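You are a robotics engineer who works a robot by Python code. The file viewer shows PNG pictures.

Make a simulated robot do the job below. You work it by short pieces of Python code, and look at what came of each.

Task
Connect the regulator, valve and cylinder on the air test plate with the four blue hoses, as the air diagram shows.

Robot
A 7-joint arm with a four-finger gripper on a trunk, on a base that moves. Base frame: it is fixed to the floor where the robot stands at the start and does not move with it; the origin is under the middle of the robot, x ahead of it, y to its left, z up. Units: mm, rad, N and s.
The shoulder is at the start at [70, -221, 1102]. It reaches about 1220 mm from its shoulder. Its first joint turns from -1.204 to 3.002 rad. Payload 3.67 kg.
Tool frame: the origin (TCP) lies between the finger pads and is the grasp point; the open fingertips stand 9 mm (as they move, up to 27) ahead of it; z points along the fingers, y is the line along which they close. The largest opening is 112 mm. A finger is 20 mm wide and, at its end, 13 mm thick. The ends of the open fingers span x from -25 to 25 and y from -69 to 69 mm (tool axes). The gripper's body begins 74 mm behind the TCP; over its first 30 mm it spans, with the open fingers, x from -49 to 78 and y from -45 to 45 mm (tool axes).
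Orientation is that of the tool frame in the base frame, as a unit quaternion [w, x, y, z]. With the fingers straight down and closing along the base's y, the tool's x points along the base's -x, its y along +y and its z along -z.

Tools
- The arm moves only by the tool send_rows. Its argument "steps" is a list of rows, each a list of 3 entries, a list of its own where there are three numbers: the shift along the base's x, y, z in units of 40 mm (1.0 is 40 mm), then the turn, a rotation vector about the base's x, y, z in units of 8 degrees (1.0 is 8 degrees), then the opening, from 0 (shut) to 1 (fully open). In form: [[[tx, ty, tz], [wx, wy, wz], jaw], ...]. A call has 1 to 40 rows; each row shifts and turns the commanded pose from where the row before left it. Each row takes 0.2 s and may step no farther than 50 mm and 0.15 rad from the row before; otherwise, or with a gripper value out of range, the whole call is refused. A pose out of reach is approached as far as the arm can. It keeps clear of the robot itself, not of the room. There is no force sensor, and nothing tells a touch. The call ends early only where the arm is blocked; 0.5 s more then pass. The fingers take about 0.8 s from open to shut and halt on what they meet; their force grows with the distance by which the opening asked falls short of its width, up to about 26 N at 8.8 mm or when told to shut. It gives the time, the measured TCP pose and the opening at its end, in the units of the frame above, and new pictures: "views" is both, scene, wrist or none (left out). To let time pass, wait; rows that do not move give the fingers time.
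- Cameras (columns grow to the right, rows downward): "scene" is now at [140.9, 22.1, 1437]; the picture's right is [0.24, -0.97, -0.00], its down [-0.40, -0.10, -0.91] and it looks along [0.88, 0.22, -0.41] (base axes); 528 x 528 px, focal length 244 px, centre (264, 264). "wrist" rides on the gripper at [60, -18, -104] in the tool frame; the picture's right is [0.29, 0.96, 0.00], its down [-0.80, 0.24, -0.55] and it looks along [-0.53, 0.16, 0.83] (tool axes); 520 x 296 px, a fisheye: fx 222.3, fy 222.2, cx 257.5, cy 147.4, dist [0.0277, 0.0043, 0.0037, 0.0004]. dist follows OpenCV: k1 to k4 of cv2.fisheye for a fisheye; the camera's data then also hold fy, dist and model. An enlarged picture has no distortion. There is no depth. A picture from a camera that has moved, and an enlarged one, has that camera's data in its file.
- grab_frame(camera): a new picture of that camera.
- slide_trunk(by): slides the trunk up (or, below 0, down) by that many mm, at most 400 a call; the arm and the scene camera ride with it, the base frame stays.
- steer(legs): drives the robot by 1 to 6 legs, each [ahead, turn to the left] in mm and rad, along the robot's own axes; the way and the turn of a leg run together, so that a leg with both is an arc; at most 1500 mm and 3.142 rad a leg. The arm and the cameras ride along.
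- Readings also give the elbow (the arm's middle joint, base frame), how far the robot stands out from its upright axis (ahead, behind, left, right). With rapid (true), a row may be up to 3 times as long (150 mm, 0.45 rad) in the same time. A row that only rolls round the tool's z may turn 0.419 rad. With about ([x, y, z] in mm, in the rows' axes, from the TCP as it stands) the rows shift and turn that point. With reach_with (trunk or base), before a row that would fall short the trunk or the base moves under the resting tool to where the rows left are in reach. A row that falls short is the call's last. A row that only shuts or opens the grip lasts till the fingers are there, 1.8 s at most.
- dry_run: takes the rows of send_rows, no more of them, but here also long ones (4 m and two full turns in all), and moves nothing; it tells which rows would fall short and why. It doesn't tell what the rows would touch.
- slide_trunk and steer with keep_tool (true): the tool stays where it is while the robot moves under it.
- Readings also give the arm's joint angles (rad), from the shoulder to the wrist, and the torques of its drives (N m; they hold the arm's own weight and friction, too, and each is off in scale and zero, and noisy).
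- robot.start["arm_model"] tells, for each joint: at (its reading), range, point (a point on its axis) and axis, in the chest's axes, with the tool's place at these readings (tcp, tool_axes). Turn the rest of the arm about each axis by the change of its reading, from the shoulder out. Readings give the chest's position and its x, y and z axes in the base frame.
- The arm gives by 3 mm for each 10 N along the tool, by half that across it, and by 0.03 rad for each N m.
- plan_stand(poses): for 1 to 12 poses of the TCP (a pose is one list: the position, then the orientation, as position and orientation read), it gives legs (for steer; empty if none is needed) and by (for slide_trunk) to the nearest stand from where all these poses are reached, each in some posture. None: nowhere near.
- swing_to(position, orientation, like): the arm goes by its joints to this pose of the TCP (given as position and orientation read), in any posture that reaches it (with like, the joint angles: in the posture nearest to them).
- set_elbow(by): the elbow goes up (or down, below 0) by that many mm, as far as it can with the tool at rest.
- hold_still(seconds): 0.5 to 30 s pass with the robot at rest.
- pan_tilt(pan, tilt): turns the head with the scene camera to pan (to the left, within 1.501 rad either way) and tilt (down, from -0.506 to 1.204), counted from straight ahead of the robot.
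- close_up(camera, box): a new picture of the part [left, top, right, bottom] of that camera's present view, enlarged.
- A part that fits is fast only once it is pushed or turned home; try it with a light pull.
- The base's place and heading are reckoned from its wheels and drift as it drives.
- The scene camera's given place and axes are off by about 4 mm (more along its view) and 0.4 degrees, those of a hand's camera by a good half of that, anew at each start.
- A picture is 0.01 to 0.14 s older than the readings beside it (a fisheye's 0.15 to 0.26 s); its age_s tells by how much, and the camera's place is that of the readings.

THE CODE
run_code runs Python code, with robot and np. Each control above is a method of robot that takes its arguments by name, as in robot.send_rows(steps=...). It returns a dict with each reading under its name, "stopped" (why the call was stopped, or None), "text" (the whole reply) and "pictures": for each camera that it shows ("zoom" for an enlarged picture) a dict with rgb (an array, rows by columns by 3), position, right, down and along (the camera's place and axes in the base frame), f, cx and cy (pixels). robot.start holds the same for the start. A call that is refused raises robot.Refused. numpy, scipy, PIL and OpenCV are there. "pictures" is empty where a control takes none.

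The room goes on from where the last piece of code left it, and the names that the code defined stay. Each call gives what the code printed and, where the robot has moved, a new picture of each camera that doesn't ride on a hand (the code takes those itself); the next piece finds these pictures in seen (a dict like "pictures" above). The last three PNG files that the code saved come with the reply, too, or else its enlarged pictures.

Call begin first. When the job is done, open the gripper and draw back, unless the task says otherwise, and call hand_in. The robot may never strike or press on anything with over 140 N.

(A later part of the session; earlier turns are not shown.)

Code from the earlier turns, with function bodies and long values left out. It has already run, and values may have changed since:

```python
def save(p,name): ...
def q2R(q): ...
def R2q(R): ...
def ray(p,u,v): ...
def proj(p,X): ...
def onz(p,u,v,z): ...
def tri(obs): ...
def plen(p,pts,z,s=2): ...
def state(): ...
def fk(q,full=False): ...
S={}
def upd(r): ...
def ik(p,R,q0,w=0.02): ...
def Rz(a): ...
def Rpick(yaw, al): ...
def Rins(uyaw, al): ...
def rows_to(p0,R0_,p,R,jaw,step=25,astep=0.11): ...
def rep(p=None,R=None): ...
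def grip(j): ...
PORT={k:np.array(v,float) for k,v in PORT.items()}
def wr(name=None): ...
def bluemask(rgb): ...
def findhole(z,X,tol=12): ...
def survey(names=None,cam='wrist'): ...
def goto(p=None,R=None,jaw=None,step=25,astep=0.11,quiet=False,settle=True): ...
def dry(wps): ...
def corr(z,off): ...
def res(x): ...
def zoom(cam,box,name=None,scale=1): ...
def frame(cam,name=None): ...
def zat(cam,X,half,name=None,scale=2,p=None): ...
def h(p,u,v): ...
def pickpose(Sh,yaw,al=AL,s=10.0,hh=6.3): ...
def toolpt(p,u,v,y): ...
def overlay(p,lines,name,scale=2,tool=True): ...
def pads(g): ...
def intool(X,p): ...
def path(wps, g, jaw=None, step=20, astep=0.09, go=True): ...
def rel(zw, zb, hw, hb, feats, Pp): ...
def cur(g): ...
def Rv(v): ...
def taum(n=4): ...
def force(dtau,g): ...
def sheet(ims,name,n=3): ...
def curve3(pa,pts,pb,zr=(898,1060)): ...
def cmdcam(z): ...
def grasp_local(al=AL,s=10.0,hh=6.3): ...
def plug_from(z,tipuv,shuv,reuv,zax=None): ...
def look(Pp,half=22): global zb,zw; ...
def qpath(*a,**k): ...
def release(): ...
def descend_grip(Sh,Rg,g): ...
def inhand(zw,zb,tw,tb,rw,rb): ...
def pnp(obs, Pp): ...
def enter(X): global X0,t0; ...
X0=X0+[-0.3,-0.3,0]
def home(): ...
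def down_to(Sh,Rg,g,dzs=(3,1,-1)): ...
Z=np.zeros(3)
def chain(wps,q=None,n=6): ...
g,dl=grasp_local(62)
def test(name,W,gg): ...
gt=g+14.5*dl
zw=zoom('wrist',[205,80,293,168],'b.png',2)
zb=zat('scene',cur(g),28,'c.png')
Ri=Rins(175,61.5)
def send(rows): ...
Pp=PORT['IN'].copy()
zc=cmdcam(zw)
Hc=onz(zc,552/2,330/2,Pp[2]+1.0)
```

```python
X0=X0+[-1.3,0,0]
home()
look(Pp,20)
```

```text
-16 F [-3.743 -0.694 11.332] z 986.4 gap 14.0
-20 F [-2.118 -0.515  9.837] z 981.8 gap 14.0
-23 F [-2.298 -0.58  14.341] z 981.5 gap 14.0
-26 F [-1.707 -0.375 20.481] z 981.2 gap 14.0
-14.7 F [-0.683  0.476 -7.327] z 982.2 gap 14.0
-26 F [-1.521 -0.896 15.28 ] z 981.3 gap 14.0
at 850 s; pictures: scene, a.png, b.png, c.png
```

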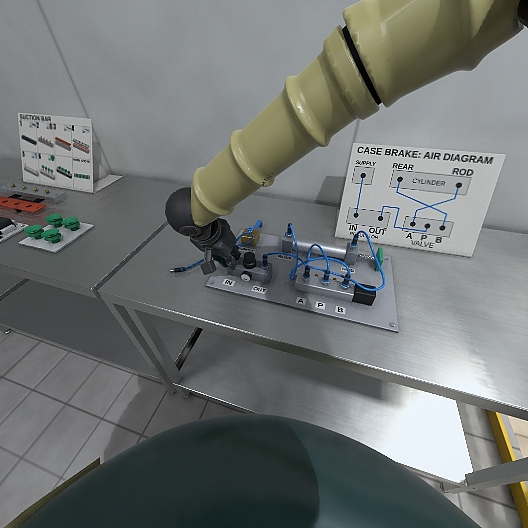

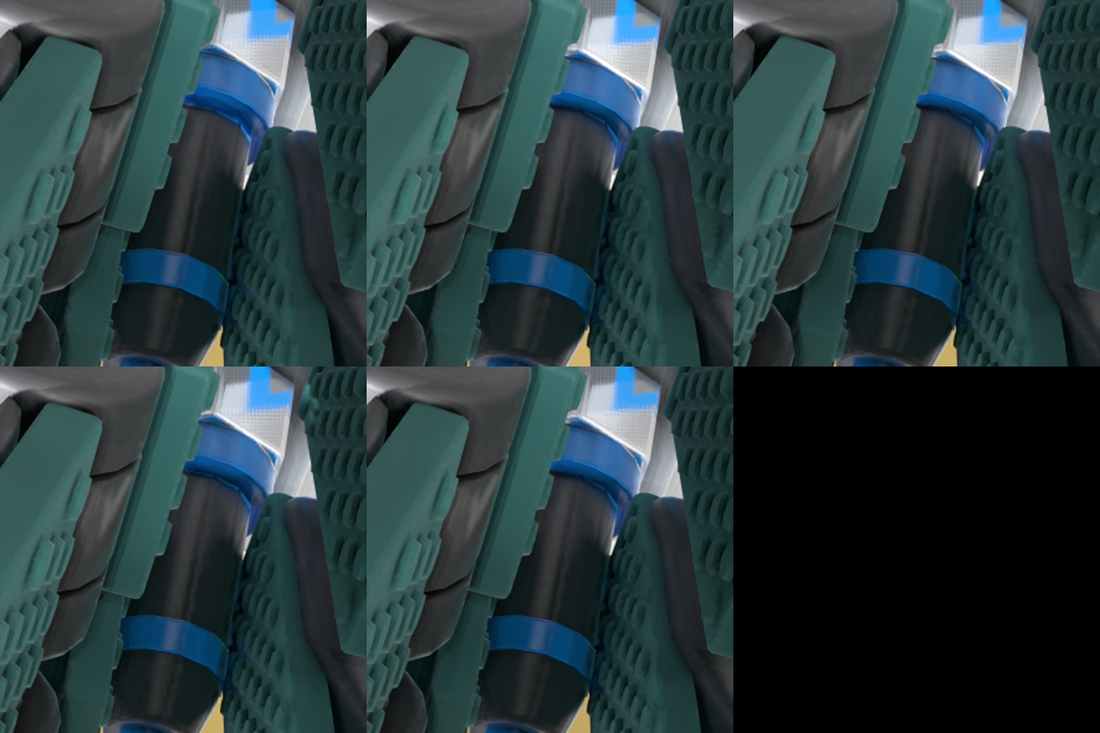

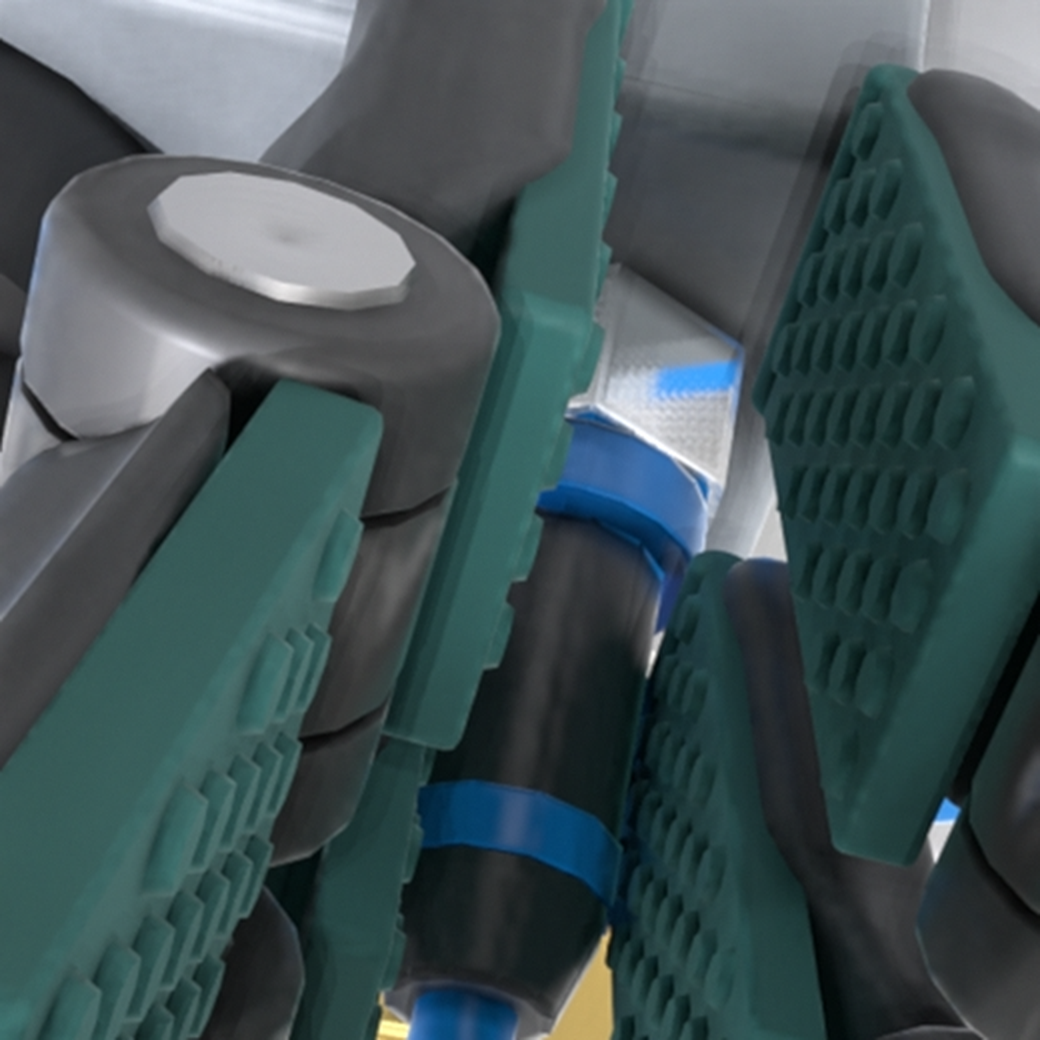

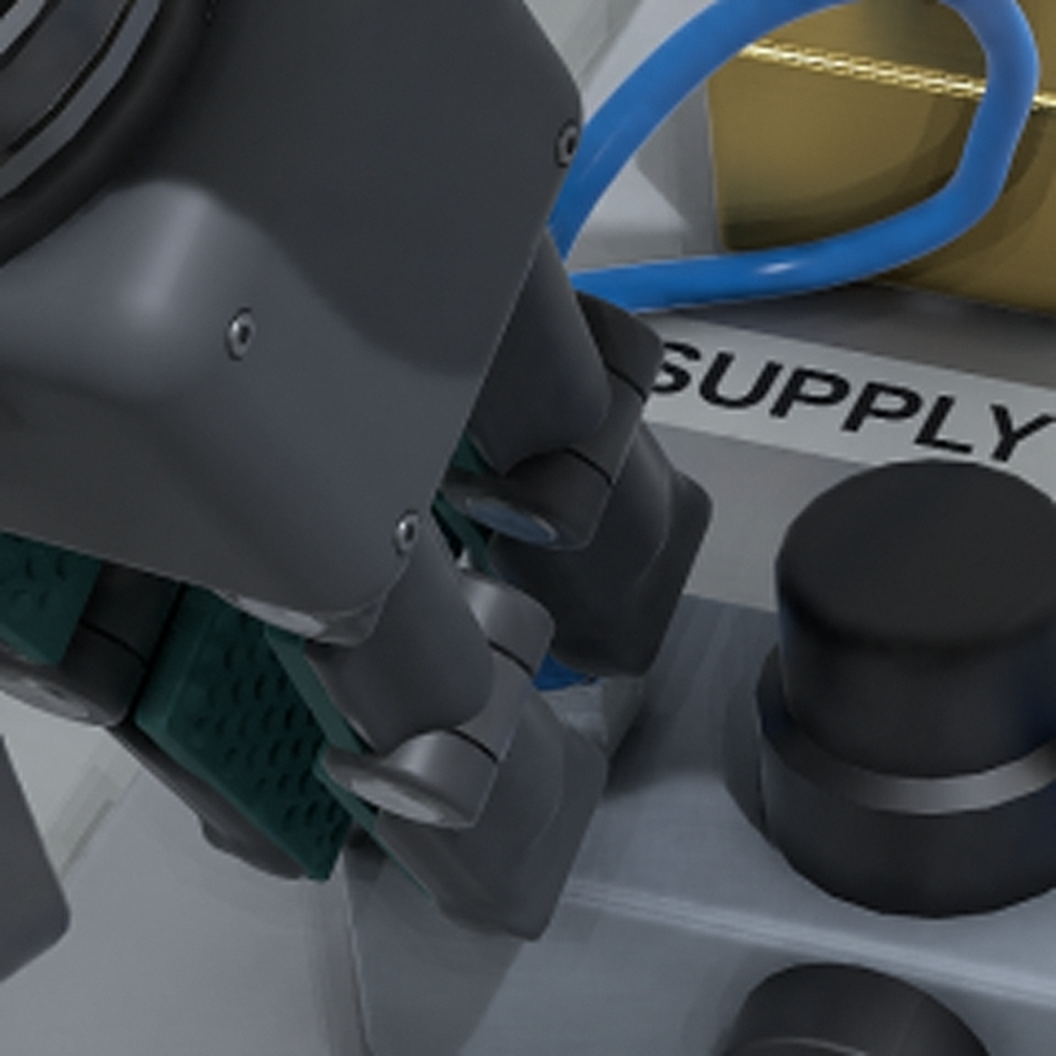

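```python
grip(0.18)
ud=np.array([np.cos(np.radians(175)),np.sin(np.radians(175)),0])
goto(S['pc']+ud*28+[0,0,14],step=5,quiet=True); goto(S['pc']+ud*50+[0,0,70],step=15,quiet=True)
qpath([([770,760,1070],Rpick(140,-10)),([800,850,1030],Rpick(110,0))],Z,jaw=0.28,step=20)
zs=zat('scene',np.array([880,760,930.]),70,'a.png'); pw=frame('wrist','b.png'); print(S['q'])
```

```text
gap 19.5
[ 2.234 -0.321  1.243  1.41   2.332  1.227 -0.435]
at 858 s; pictures: scene, a.png, b.png
```

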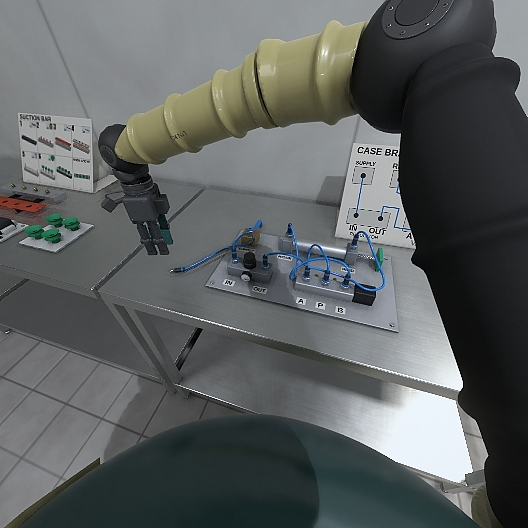

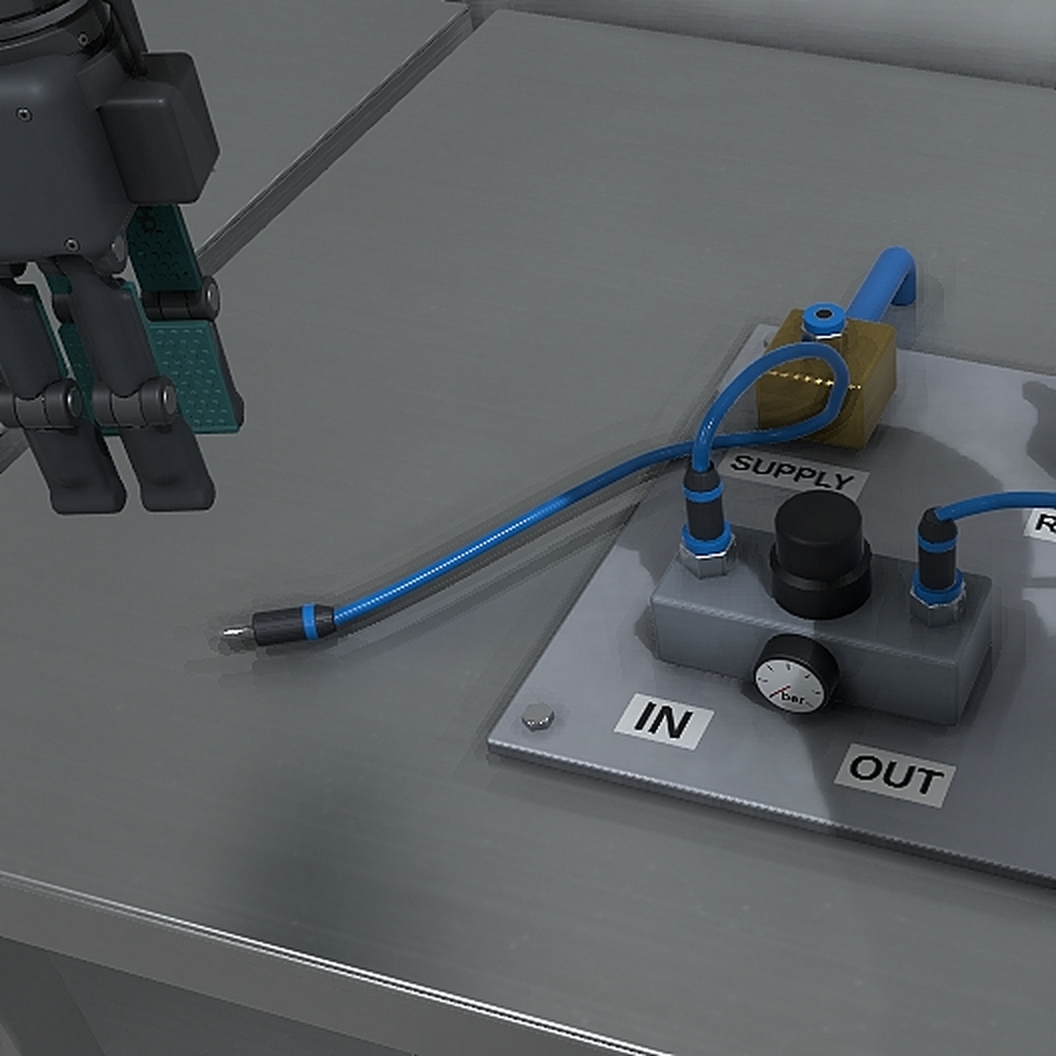

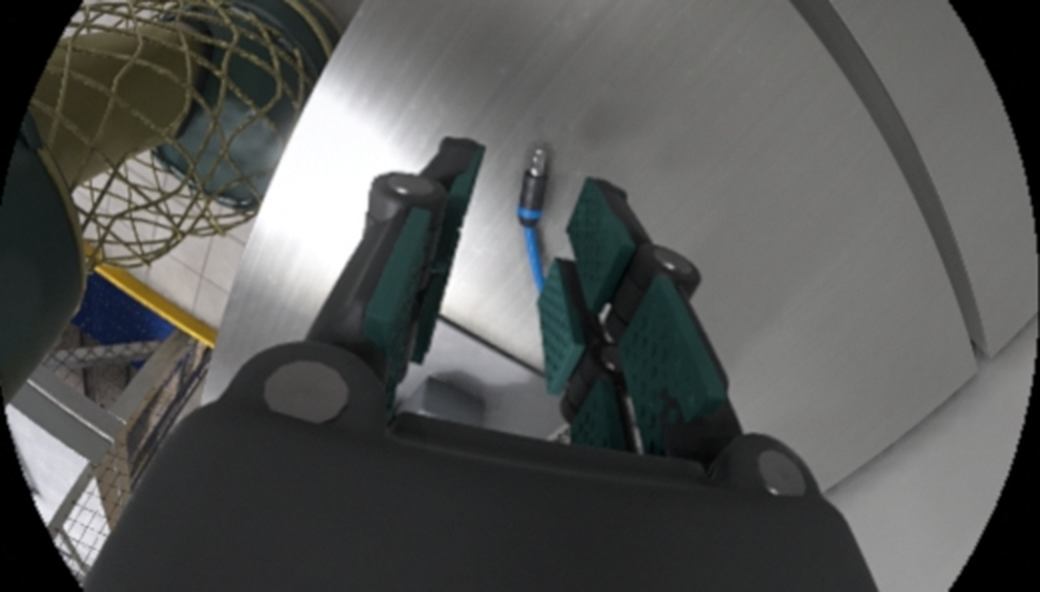

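```python
Sh,yaw=plug_from(zs,(222,633),(256,629),(332,620))
Rg=Rpick(yaw,0); gv,dv=grasp_local(0,14,5.8)
test('v',[(Sh+[0,0,30],Rg),(Sh,Rg),(Sh+[10,-10,5],Rpick(72,0)),(Sh+[10,-10,30],Rpick(72,62)),(Sh+[10,-10,0],Rpick(72,62))],gv)
qpath([(Sh+[0,0,30],Rg)],gv,jaw=0.28,step=15)
zw=cmdcam(zat('wrist',Sh+[5,-8,0],44,'b.png')); print(S['q'],S['p']-S['pc'])
```

```text
tip [810.848 861.649 906.8  ] sh [816.765 850.187 906.8  ] rear [830.12  824.395 906.8  ] yaw 117.35283489732886 len 12.899065519869058 29.044665850579626
v 6 every row is in reach
[ 2.129 -0.356  1.199  1.401  2.244  1.168 -0.536] [ 0.898  0.737 -2.4  ]
at 860 s; pictures: scene, b.png
```

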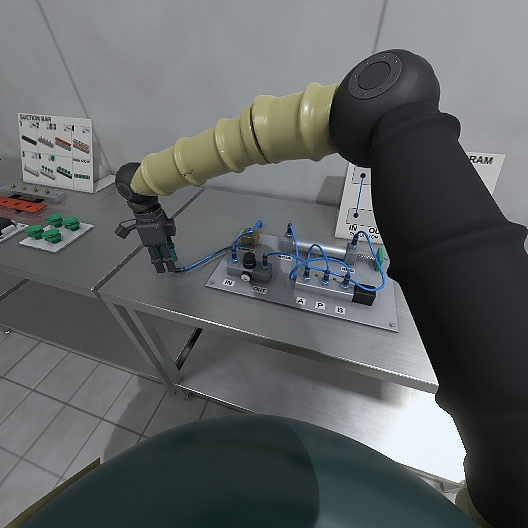

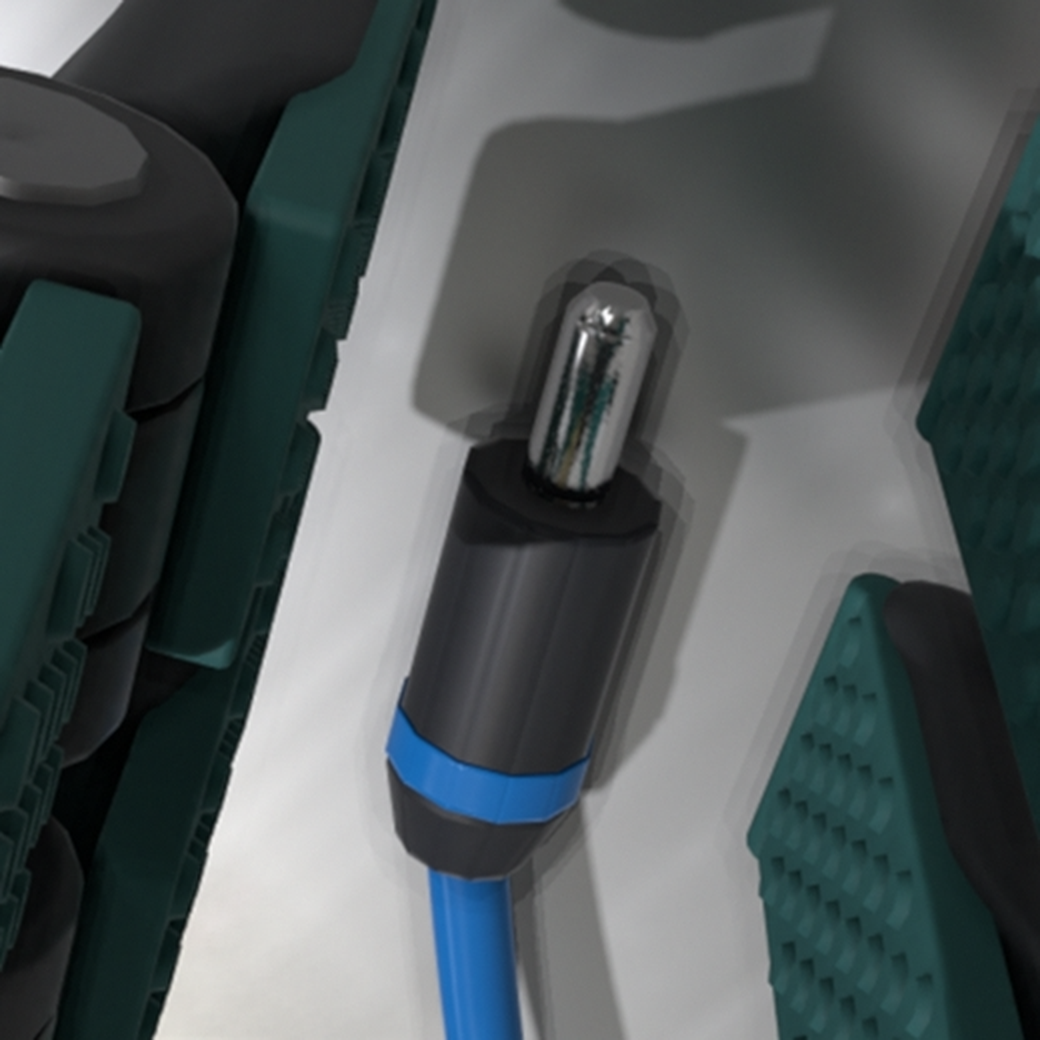

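```python
Sh,yaw=plug_from(zw,(612,298),(564,490),(472,835))
Rg=Rpick(yaw,0)
dz=down_to(Sh+[0,0,1],Rg,gv,dzs=(3,1.5,0)); grip(0.09)
Re=Sh-30*Rg[:,0]; R2=Rpick(68,0); Sh2=Re+30*R2[:,0]+[0,-3,0]
qpath([(Sh+[0,0,dz+4],Rg),(Sh2+[0,0,dz+4],R2),(Sh2+[0,0,dz+1.3],R2)],gv,step=4,astep=0.07)
grip(0.19); robot.hold_still(seconds=1.5)
zw=cmdcam(zat('wrist',Sh2+[0,-8,0],44,'b.png')); zs=zat('scene',np.array([880,780,930.]),60,'a.png')
```

```text
tip [813.687 857.251 906.8  ] sh [821.111 845.003 906.8  ] rear [836.057 819.541 906.8  ] yaw 120.67664143284085 len 14.322334590760732 29.52431210756572
3 F [ 0.466 -0.066 -0.475] [-0.063  0.263 -1.   ]
1.5 F [0.149 0.142 0.546] [-1.663  1.063 -0.6  ]
0 F [-0.151 -0.223 -1.121] [-0.563  0.463 -1.5  ]
gap 14.0
gap 21.0
at 873 s; pictures: scene, b.png, a.png
```

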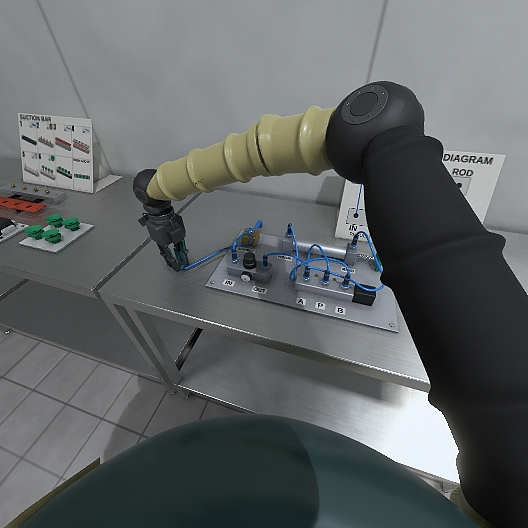

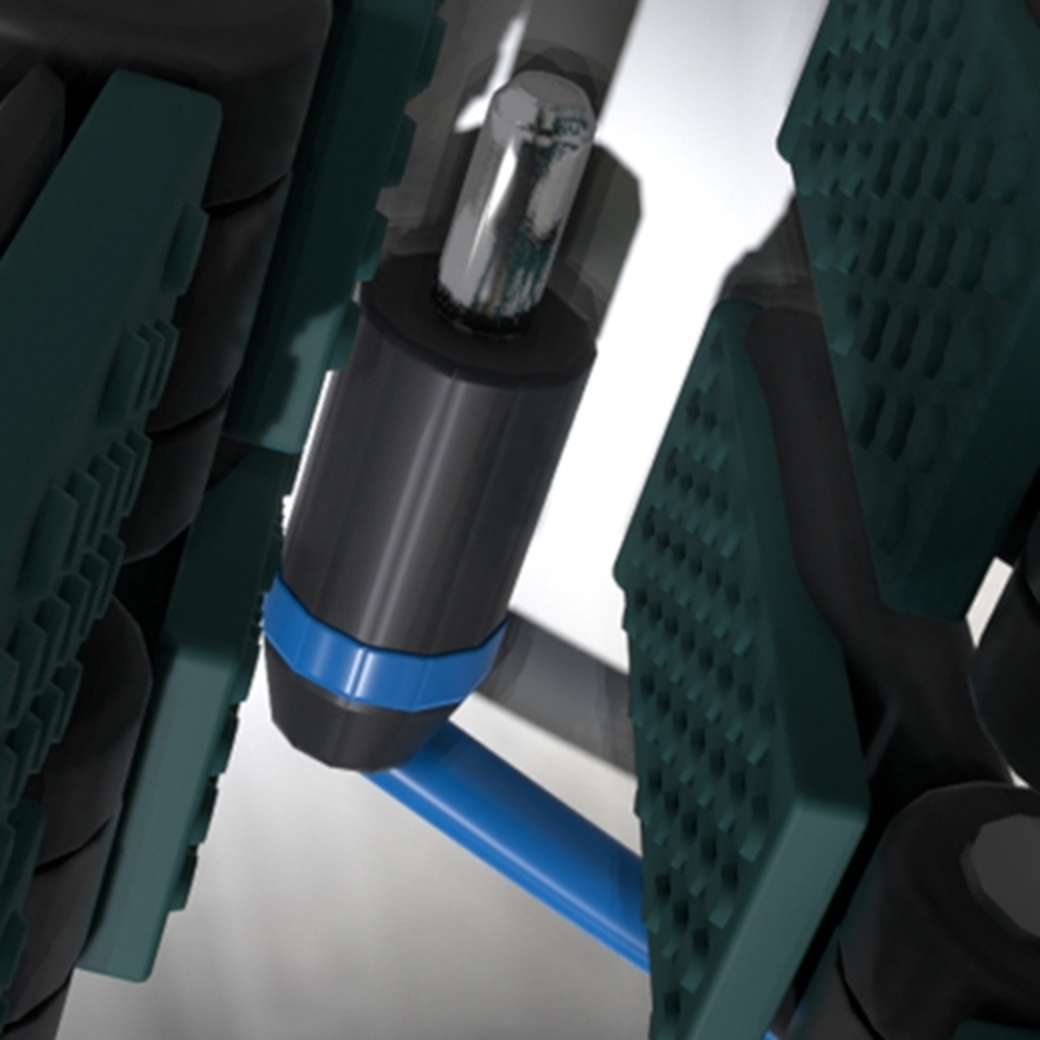

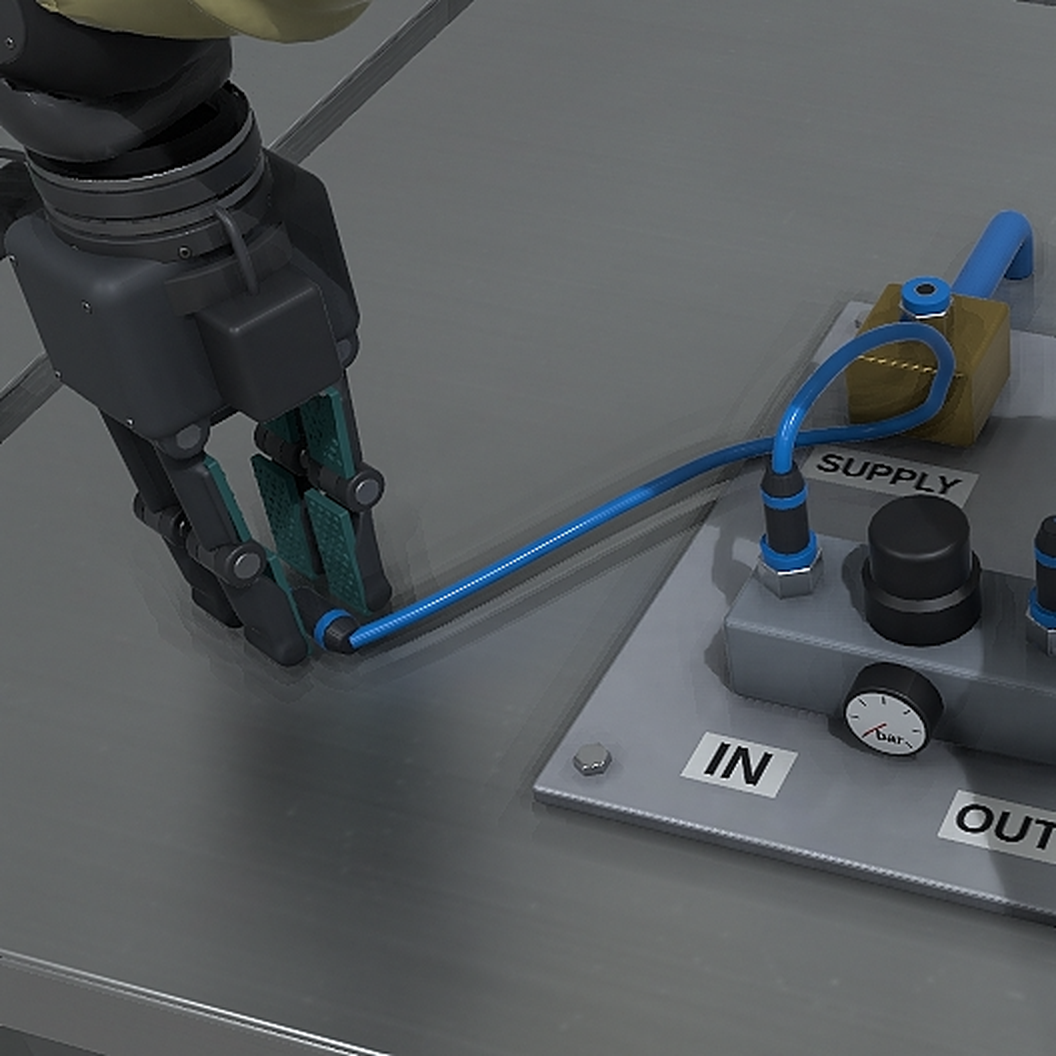

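```python
print(plug_from(zw,(545,90),(478,315),(362,725)))
grip(0.36); robot.hold_still(seconds=2)
zw=cmdcam(zat('wrist',Sh2+[0,-8,0],44,'b.png'))
```

```text
tip [851.2   860.241 906.8  ] sh [846.272 847.091 906.8  ] rear [836.114 818.942 906.8  ] yaw 69.93406780969788 len 14.043134445324554 29.92624188478501
(array([846.272, 847.091, 906.8  ]), np.float64(69.93406780969788))
gap 39.7
at 875 s; pictures: scene, b.png
```

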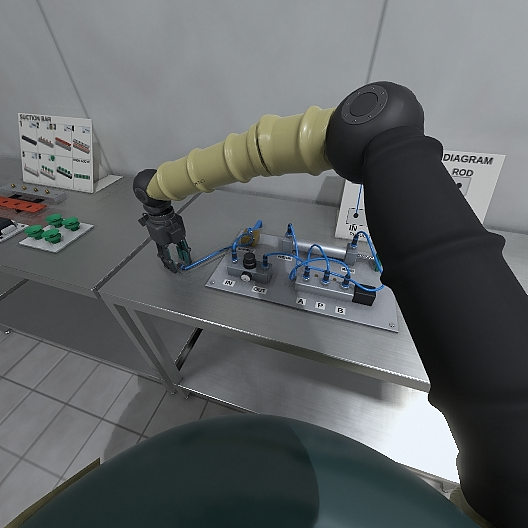

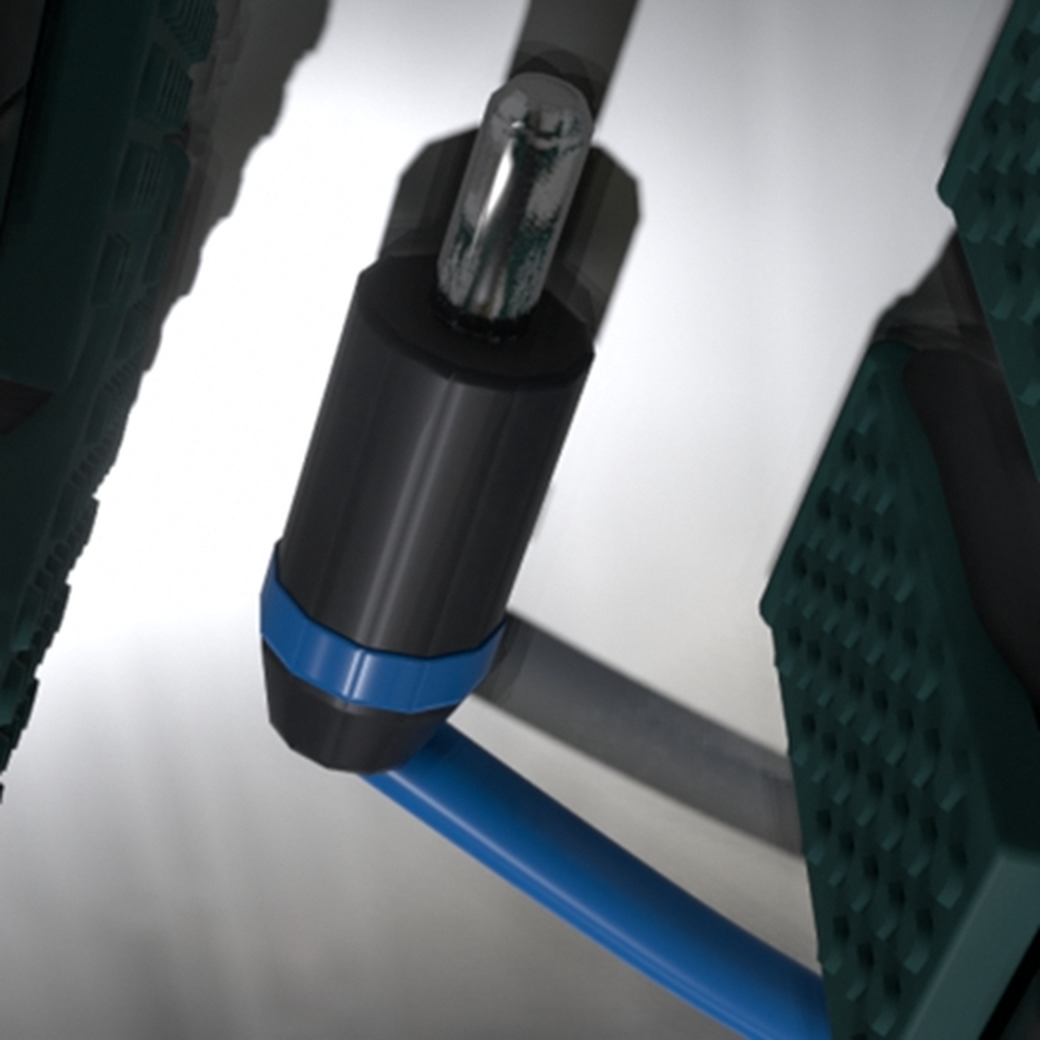

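```python
Sh,yaw=plug_from(zw,(543,90),(477,316),(360,726))
Rg=Rpick(yaw,62)
qpath([(cur(gv)+[0,0,35],S['Rc'])],gv,step=10)
ok=qpath([(Sh+[0,0,50],Rg),(Sh+[0,0,28],Rg)],g,jaw=0.24,astep=0.06)
zw=cmdcam(zat('wrist',Sh,44,'b.png')); zs=zat('scene',np.array([850,720,950.]),70,'a.png'); print(ok,S['q'],S['p']-S['pc'],S['r']['elbow'])
```

```text
tip [851.047 860.174 906.8  ] sh [846.166 846.967 906.8  ] rear [835.943 818.834 906.8  ] yaw 69.92933114401376 len 14.08090509342156 29.93250080235324
True [1.841 0.063 1.265 1.97  0.487 0.576 1.501] [-1.329 -0.447 -2.709] [850.4, 200.6, 1229.8]
at 881 s; pictures: scene, b.png, a.png
```

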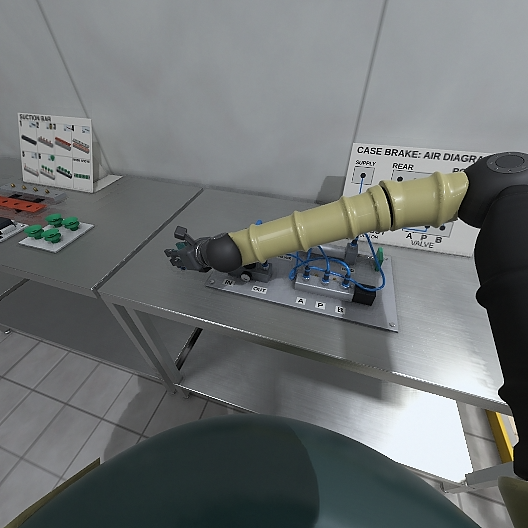

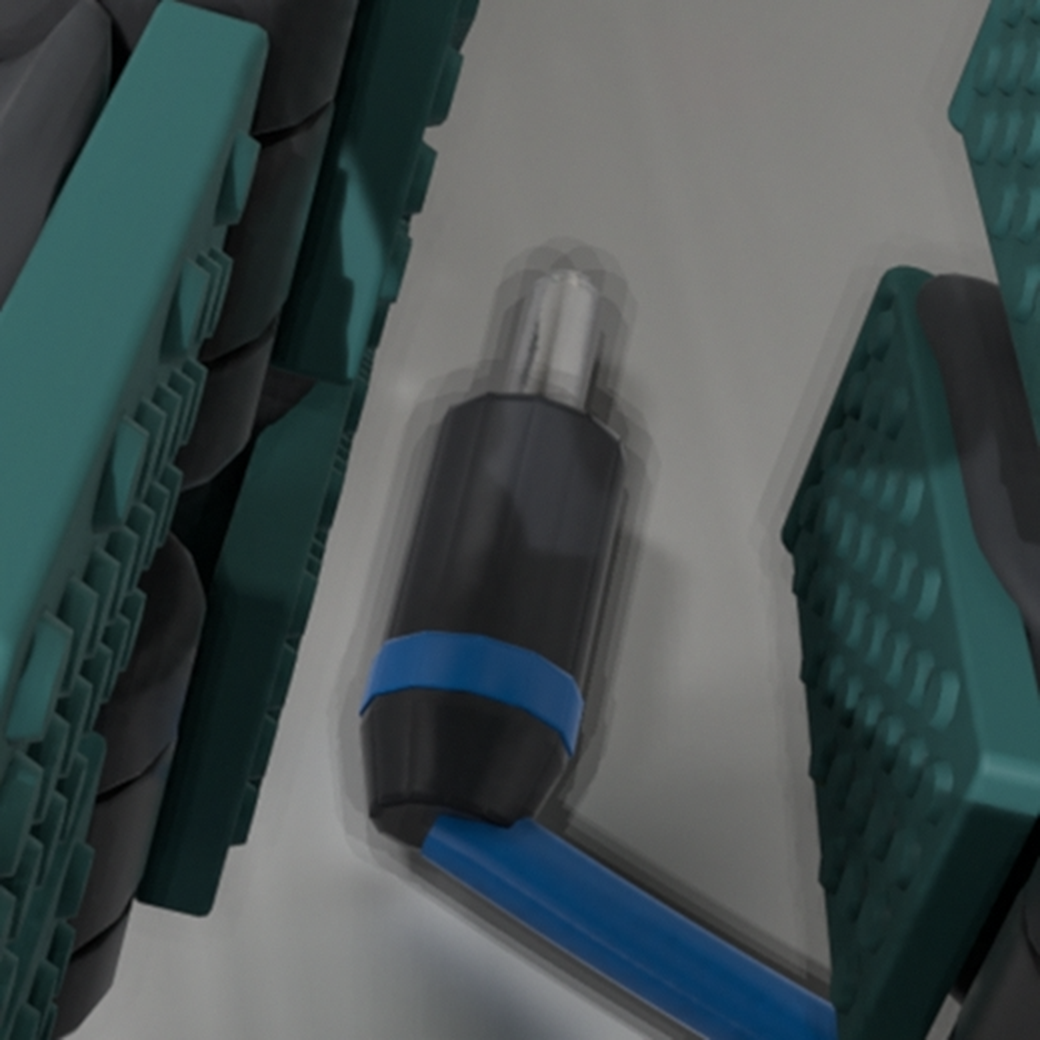

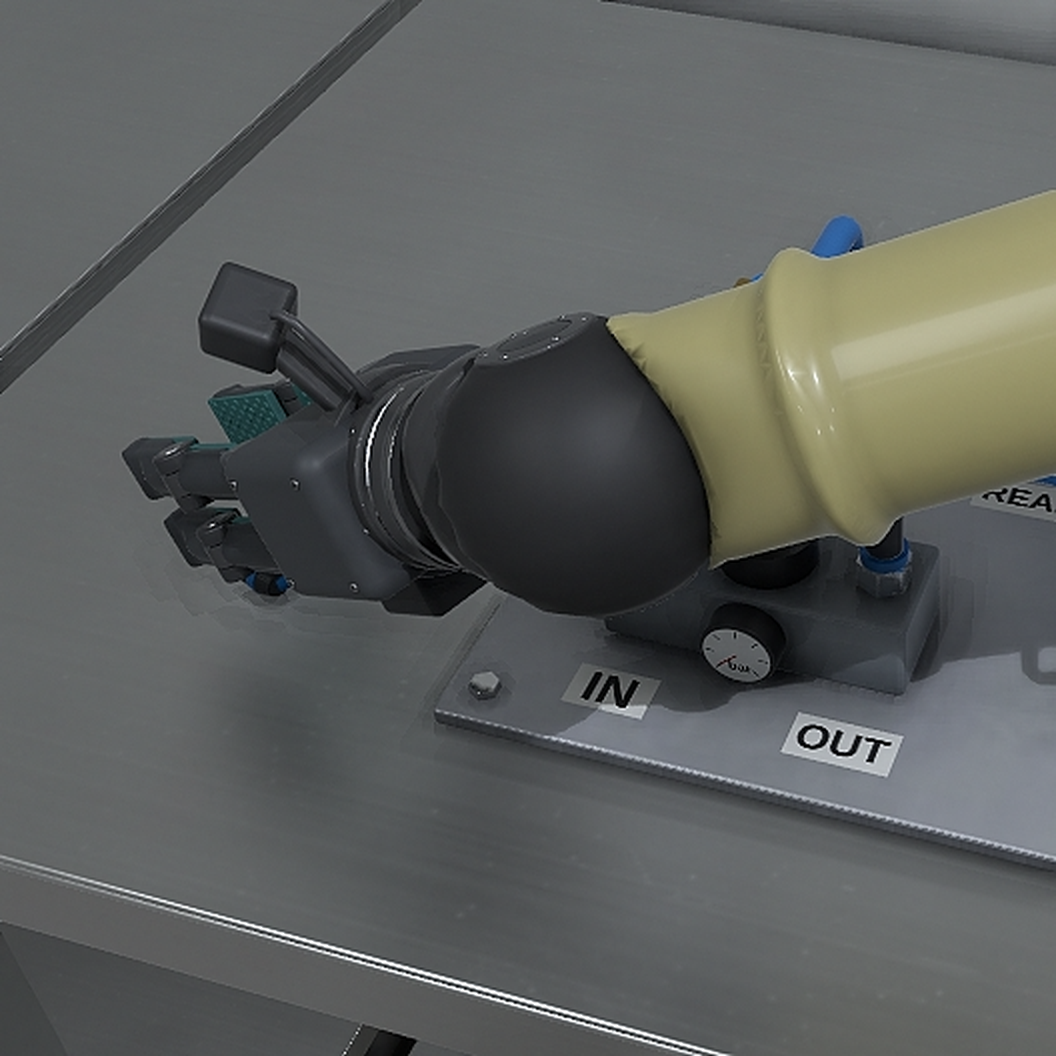

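```python
Sh,yaw=plug_from(zw,(566,272),(531,438),(445,830))
Rg=Rpick(yaw,62)
qpath([(Sh+[0,0,16],Rg),(Sh+[0,0,9],Rg)],g,step=5); t0=taum(2)
for dz in (3,1.5,0,-1):
    qpath([(Sh+[0,0,dz],Rg)],g,step=2); F=force(taum(2)-t0,g); print(dz,'F',F,S['p']-S['pc'])
    if F[2]>2.5: break
zw=zoom('wrist',[205,80,293,168],'a.png',2)
grip(0)
qpath([(Sh+[0,0,30],Rg)],g,step=6)
zw=zoom('wrist',[205,80,293,168],'b.png',2); print(S['gap'])
```

```text
tip [852.475 864.324 906.8  ] sh [847.393 850.768 906.8  ] rear [836.568 822.502 906.8  ] yaw 69.17618761338355 len 14.477914485781605 30.267413810061694
3 F [-0.826 -1.444  0.228] [-1.6    1.02  -2.009]
1.5 F [0.193 0.75  0.564] [-1.6    0.92  -1.209]
0 F [-0.44   0.084  5.304] [-0.7   -0.48  -0.309]
gap 13.8
13.8
at 890 s; pictures: scene, a.png, b.png
```

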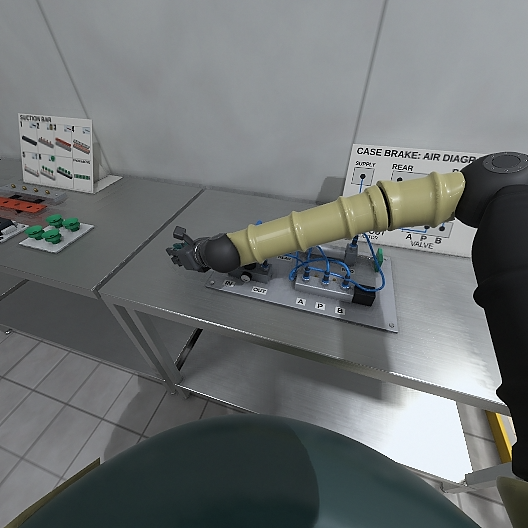

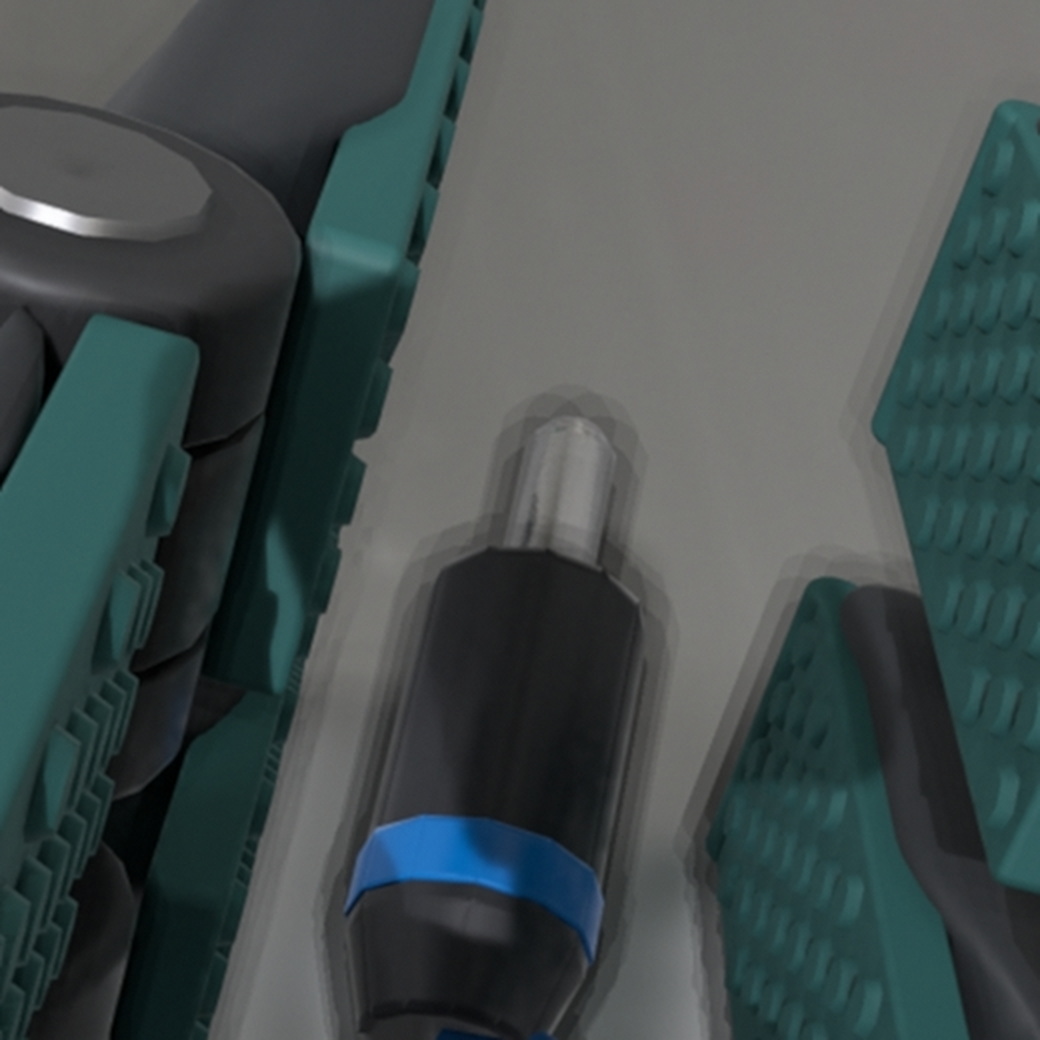

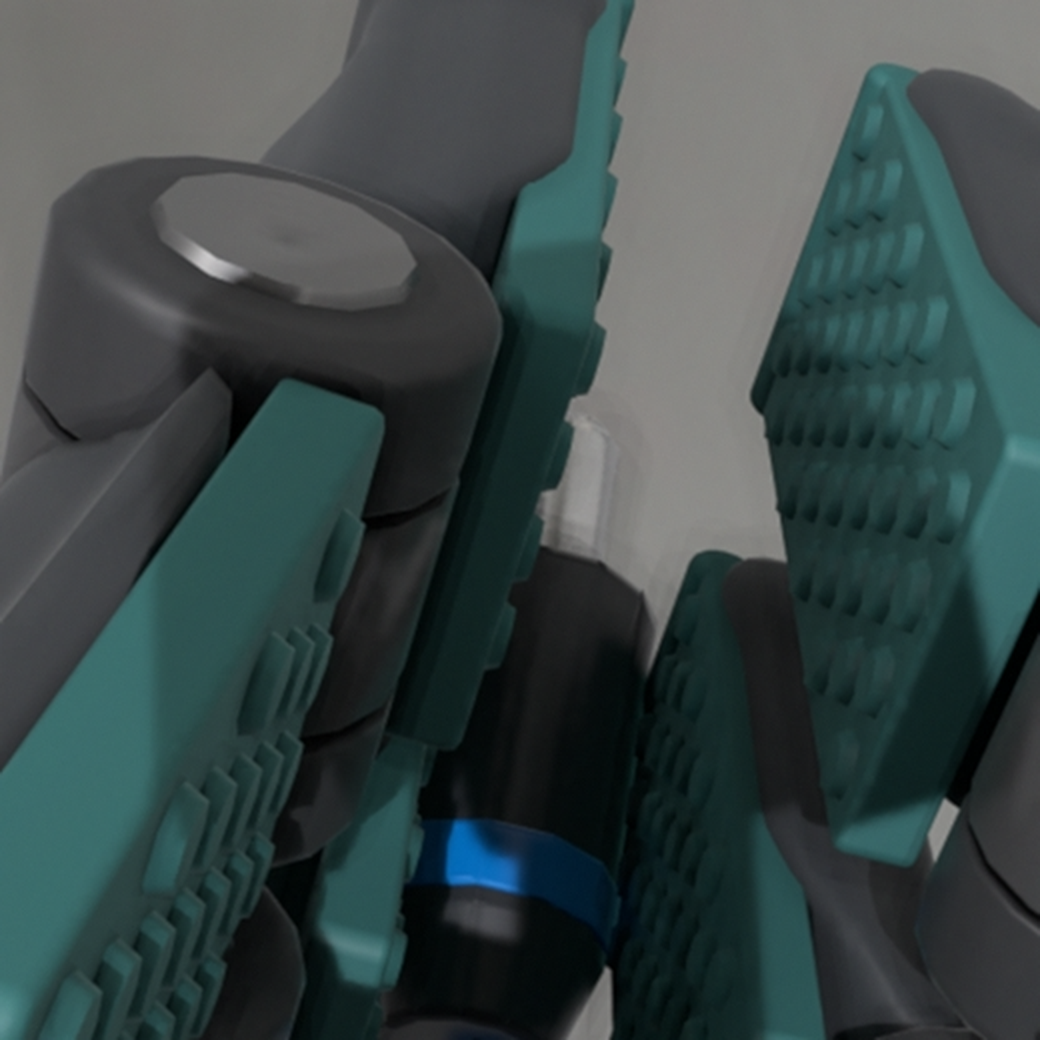

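```python
gt=g+12.2*dl; Pp=PORT['SUP'].copy(); Ri=Rins(70,61.5)
W=[([880,840,985],Rpick(69,40)),([930,800,1010],Rpick(68,5)),([995,745,1010],Ri)]
test('sup',W+[(Pp+[0,0,14],Ri),(Pp+[0,0,-22],Ri)],gt)
ok=qpath(W,gt,step=10,astep=0.06)
zs=zat('scene',np.array([950,690,960.]),55,'a.png'); pw=frame('wrist','b.png'); print(ok,S['q'],S['gap'])
```

```text
sup 5 would fall short: row 3 (row 3: joint 2, 6 at its end (1 is at the shoulder); short by 11.0 mm and 0.087 rad; another posture of the arm reaches the last pose; 
t: 895.9
position: [991.6, 776.3, 1044.4]
orientation: [0.119, 0.803, 0.559, -0.168]
finger_gap: 13.8
joint angles: [1.855, -0.412, 1.433, 0.744, 1.899, 2.007, -0.082]
joint torques: [36.39, 12.3, 13.5, -3.23, 0.16, 0.32, 0.17]
elbow: [791.3, 434.1, 1221.4]
out of reach, approached as far as the arm can: row 27 (row 27: joint 2, 6 at its end (1 is at the shoulder); short by 3.0 mm and 0.017 rad)
joints allow a turn about the tool's z of: [2.967, -2.793]
trunk travel left (down, up): [-550.0, 290.0]
robot x, y, heading: [278.4, 417.3, -0.003]
stands out: [802.0, 280.0, 504.0, 310.0]
chest position: [277.3, 417.6, 1097.6]
chest axes: [[1.0, 0.0008, -0.0001], [-0.0008, 1.0, 0.0], [0.0001, 0.0, 1.0]]
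head pan, tilt: [0.3, 0.75]
p [ 991.6  776.3 1044.4] gap 13.8 q [ 1.855 -0.412  1.433  0.744  1.899  2.007 -0.082] trunk 1097.6 err [-10.74    3.531   0.61 ] [ 4.381 -1.807 -0.266]
elbow [791.3, 434.1, 1221.4] tau [36.39 12.3  13.5  -3.23  0.16  0.32  0.17]

False [ 1.855 -0.412  1.433  0.744  1.899  2.007 -0.082] 13.8
at 896 s; pictures: scene, a.png, b.png
```

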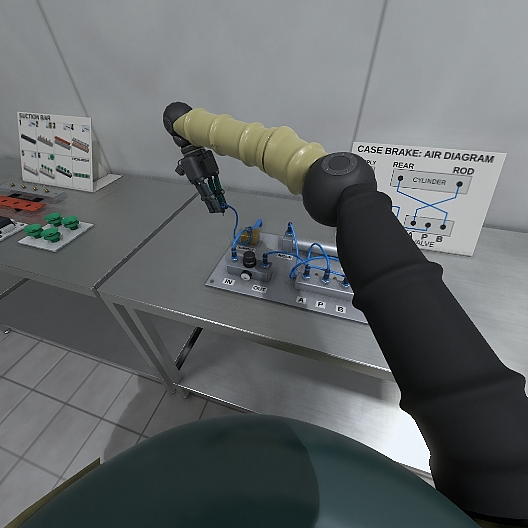

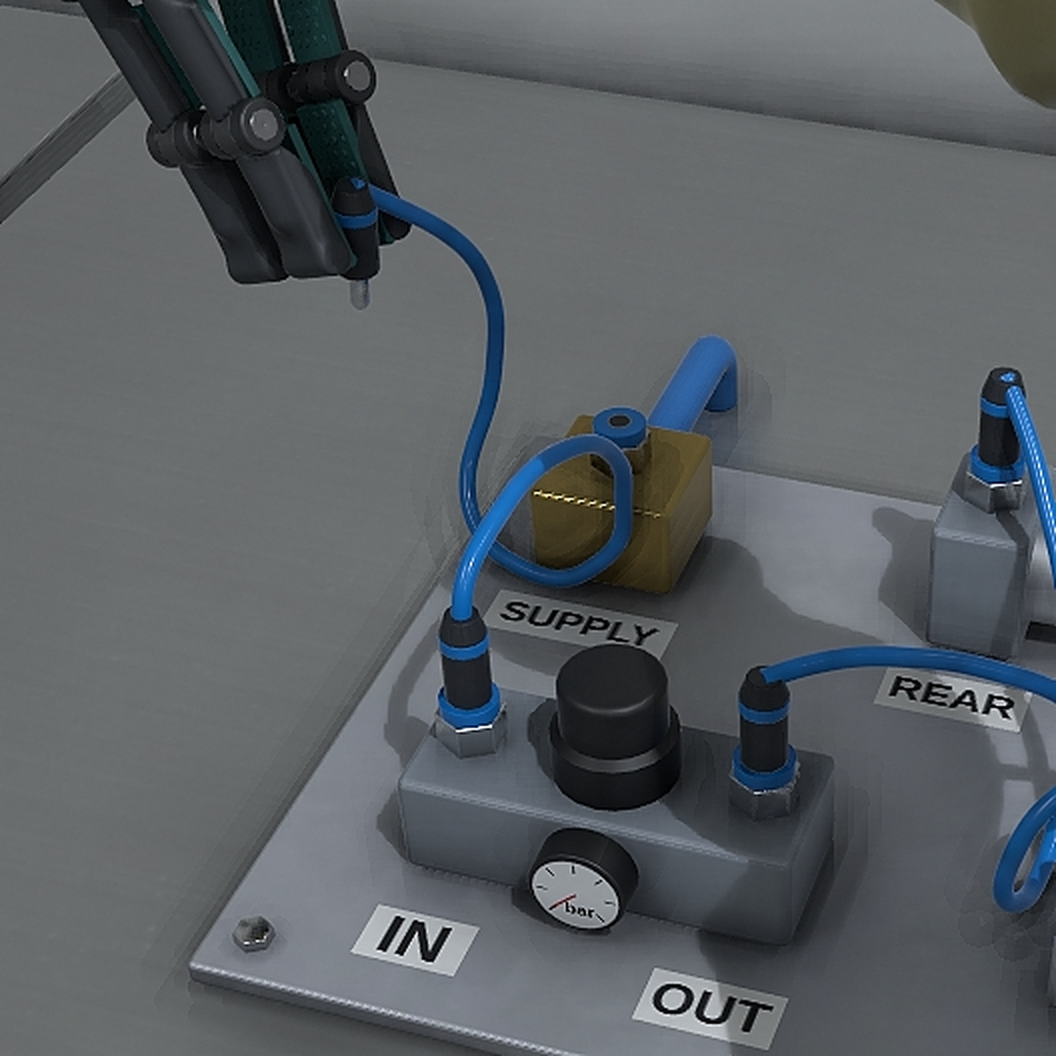

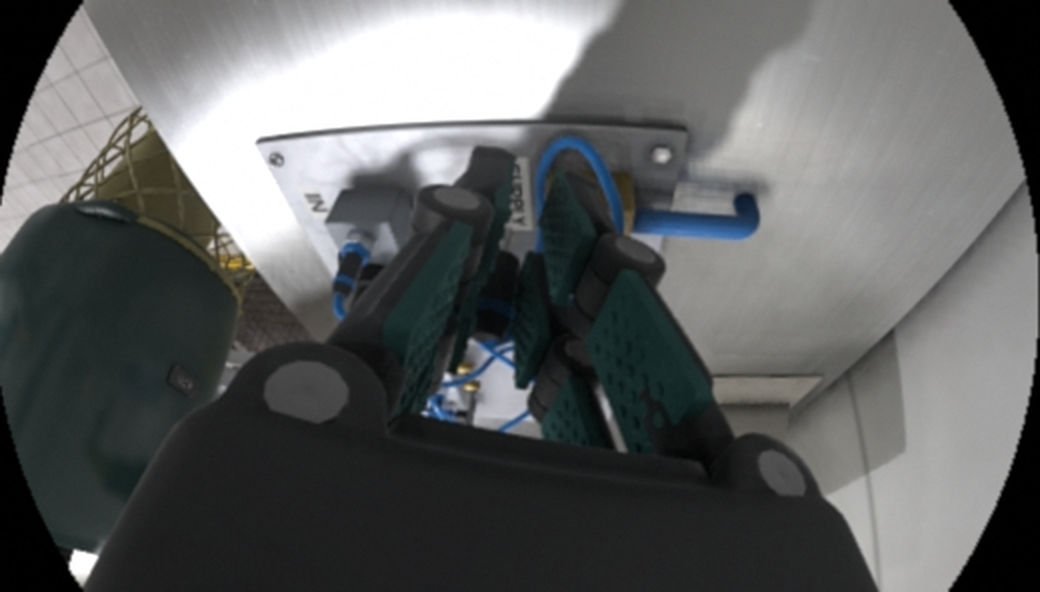

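```python
Ri=Rins(115,61.5)
W=[([1000,720,1010],Rins(95,63)),(Pp+[-2,8,38],Ri)]
test('sup',W+[(Pp+[0,0,14],Ri),(Pp+[0,0,-22],Ri)],gt)
ok=path(W,gt,step=8,astep=0.06)
zs=zat('scene',np.array([970,700,960.]),45,'a.png'); pw=frame('wrist','b.png'); print(ok,S['q'],S['gap'])
```

```text
sup 4 every row is in reach
p [ 998.5  714.7 1030.6] gap 13.8 q [ 1.97  -0.243  1.3    1.176  1.77   1.794 -0.688] trunk 1104.8 err [-1.507 -1.193  0.375] [ 0.132  0.244 -0.292]
elbow [807.6, 354.6, 1289.6] tau [36.37 15.34 16.21 -5.57 -0.44  0.49  0.23]
True [ 1.97  -0.243  1.3    1.176  1.77   1.794 -0.688] 13.8
at 899 s; pictures: scene, a.png, b.png
```

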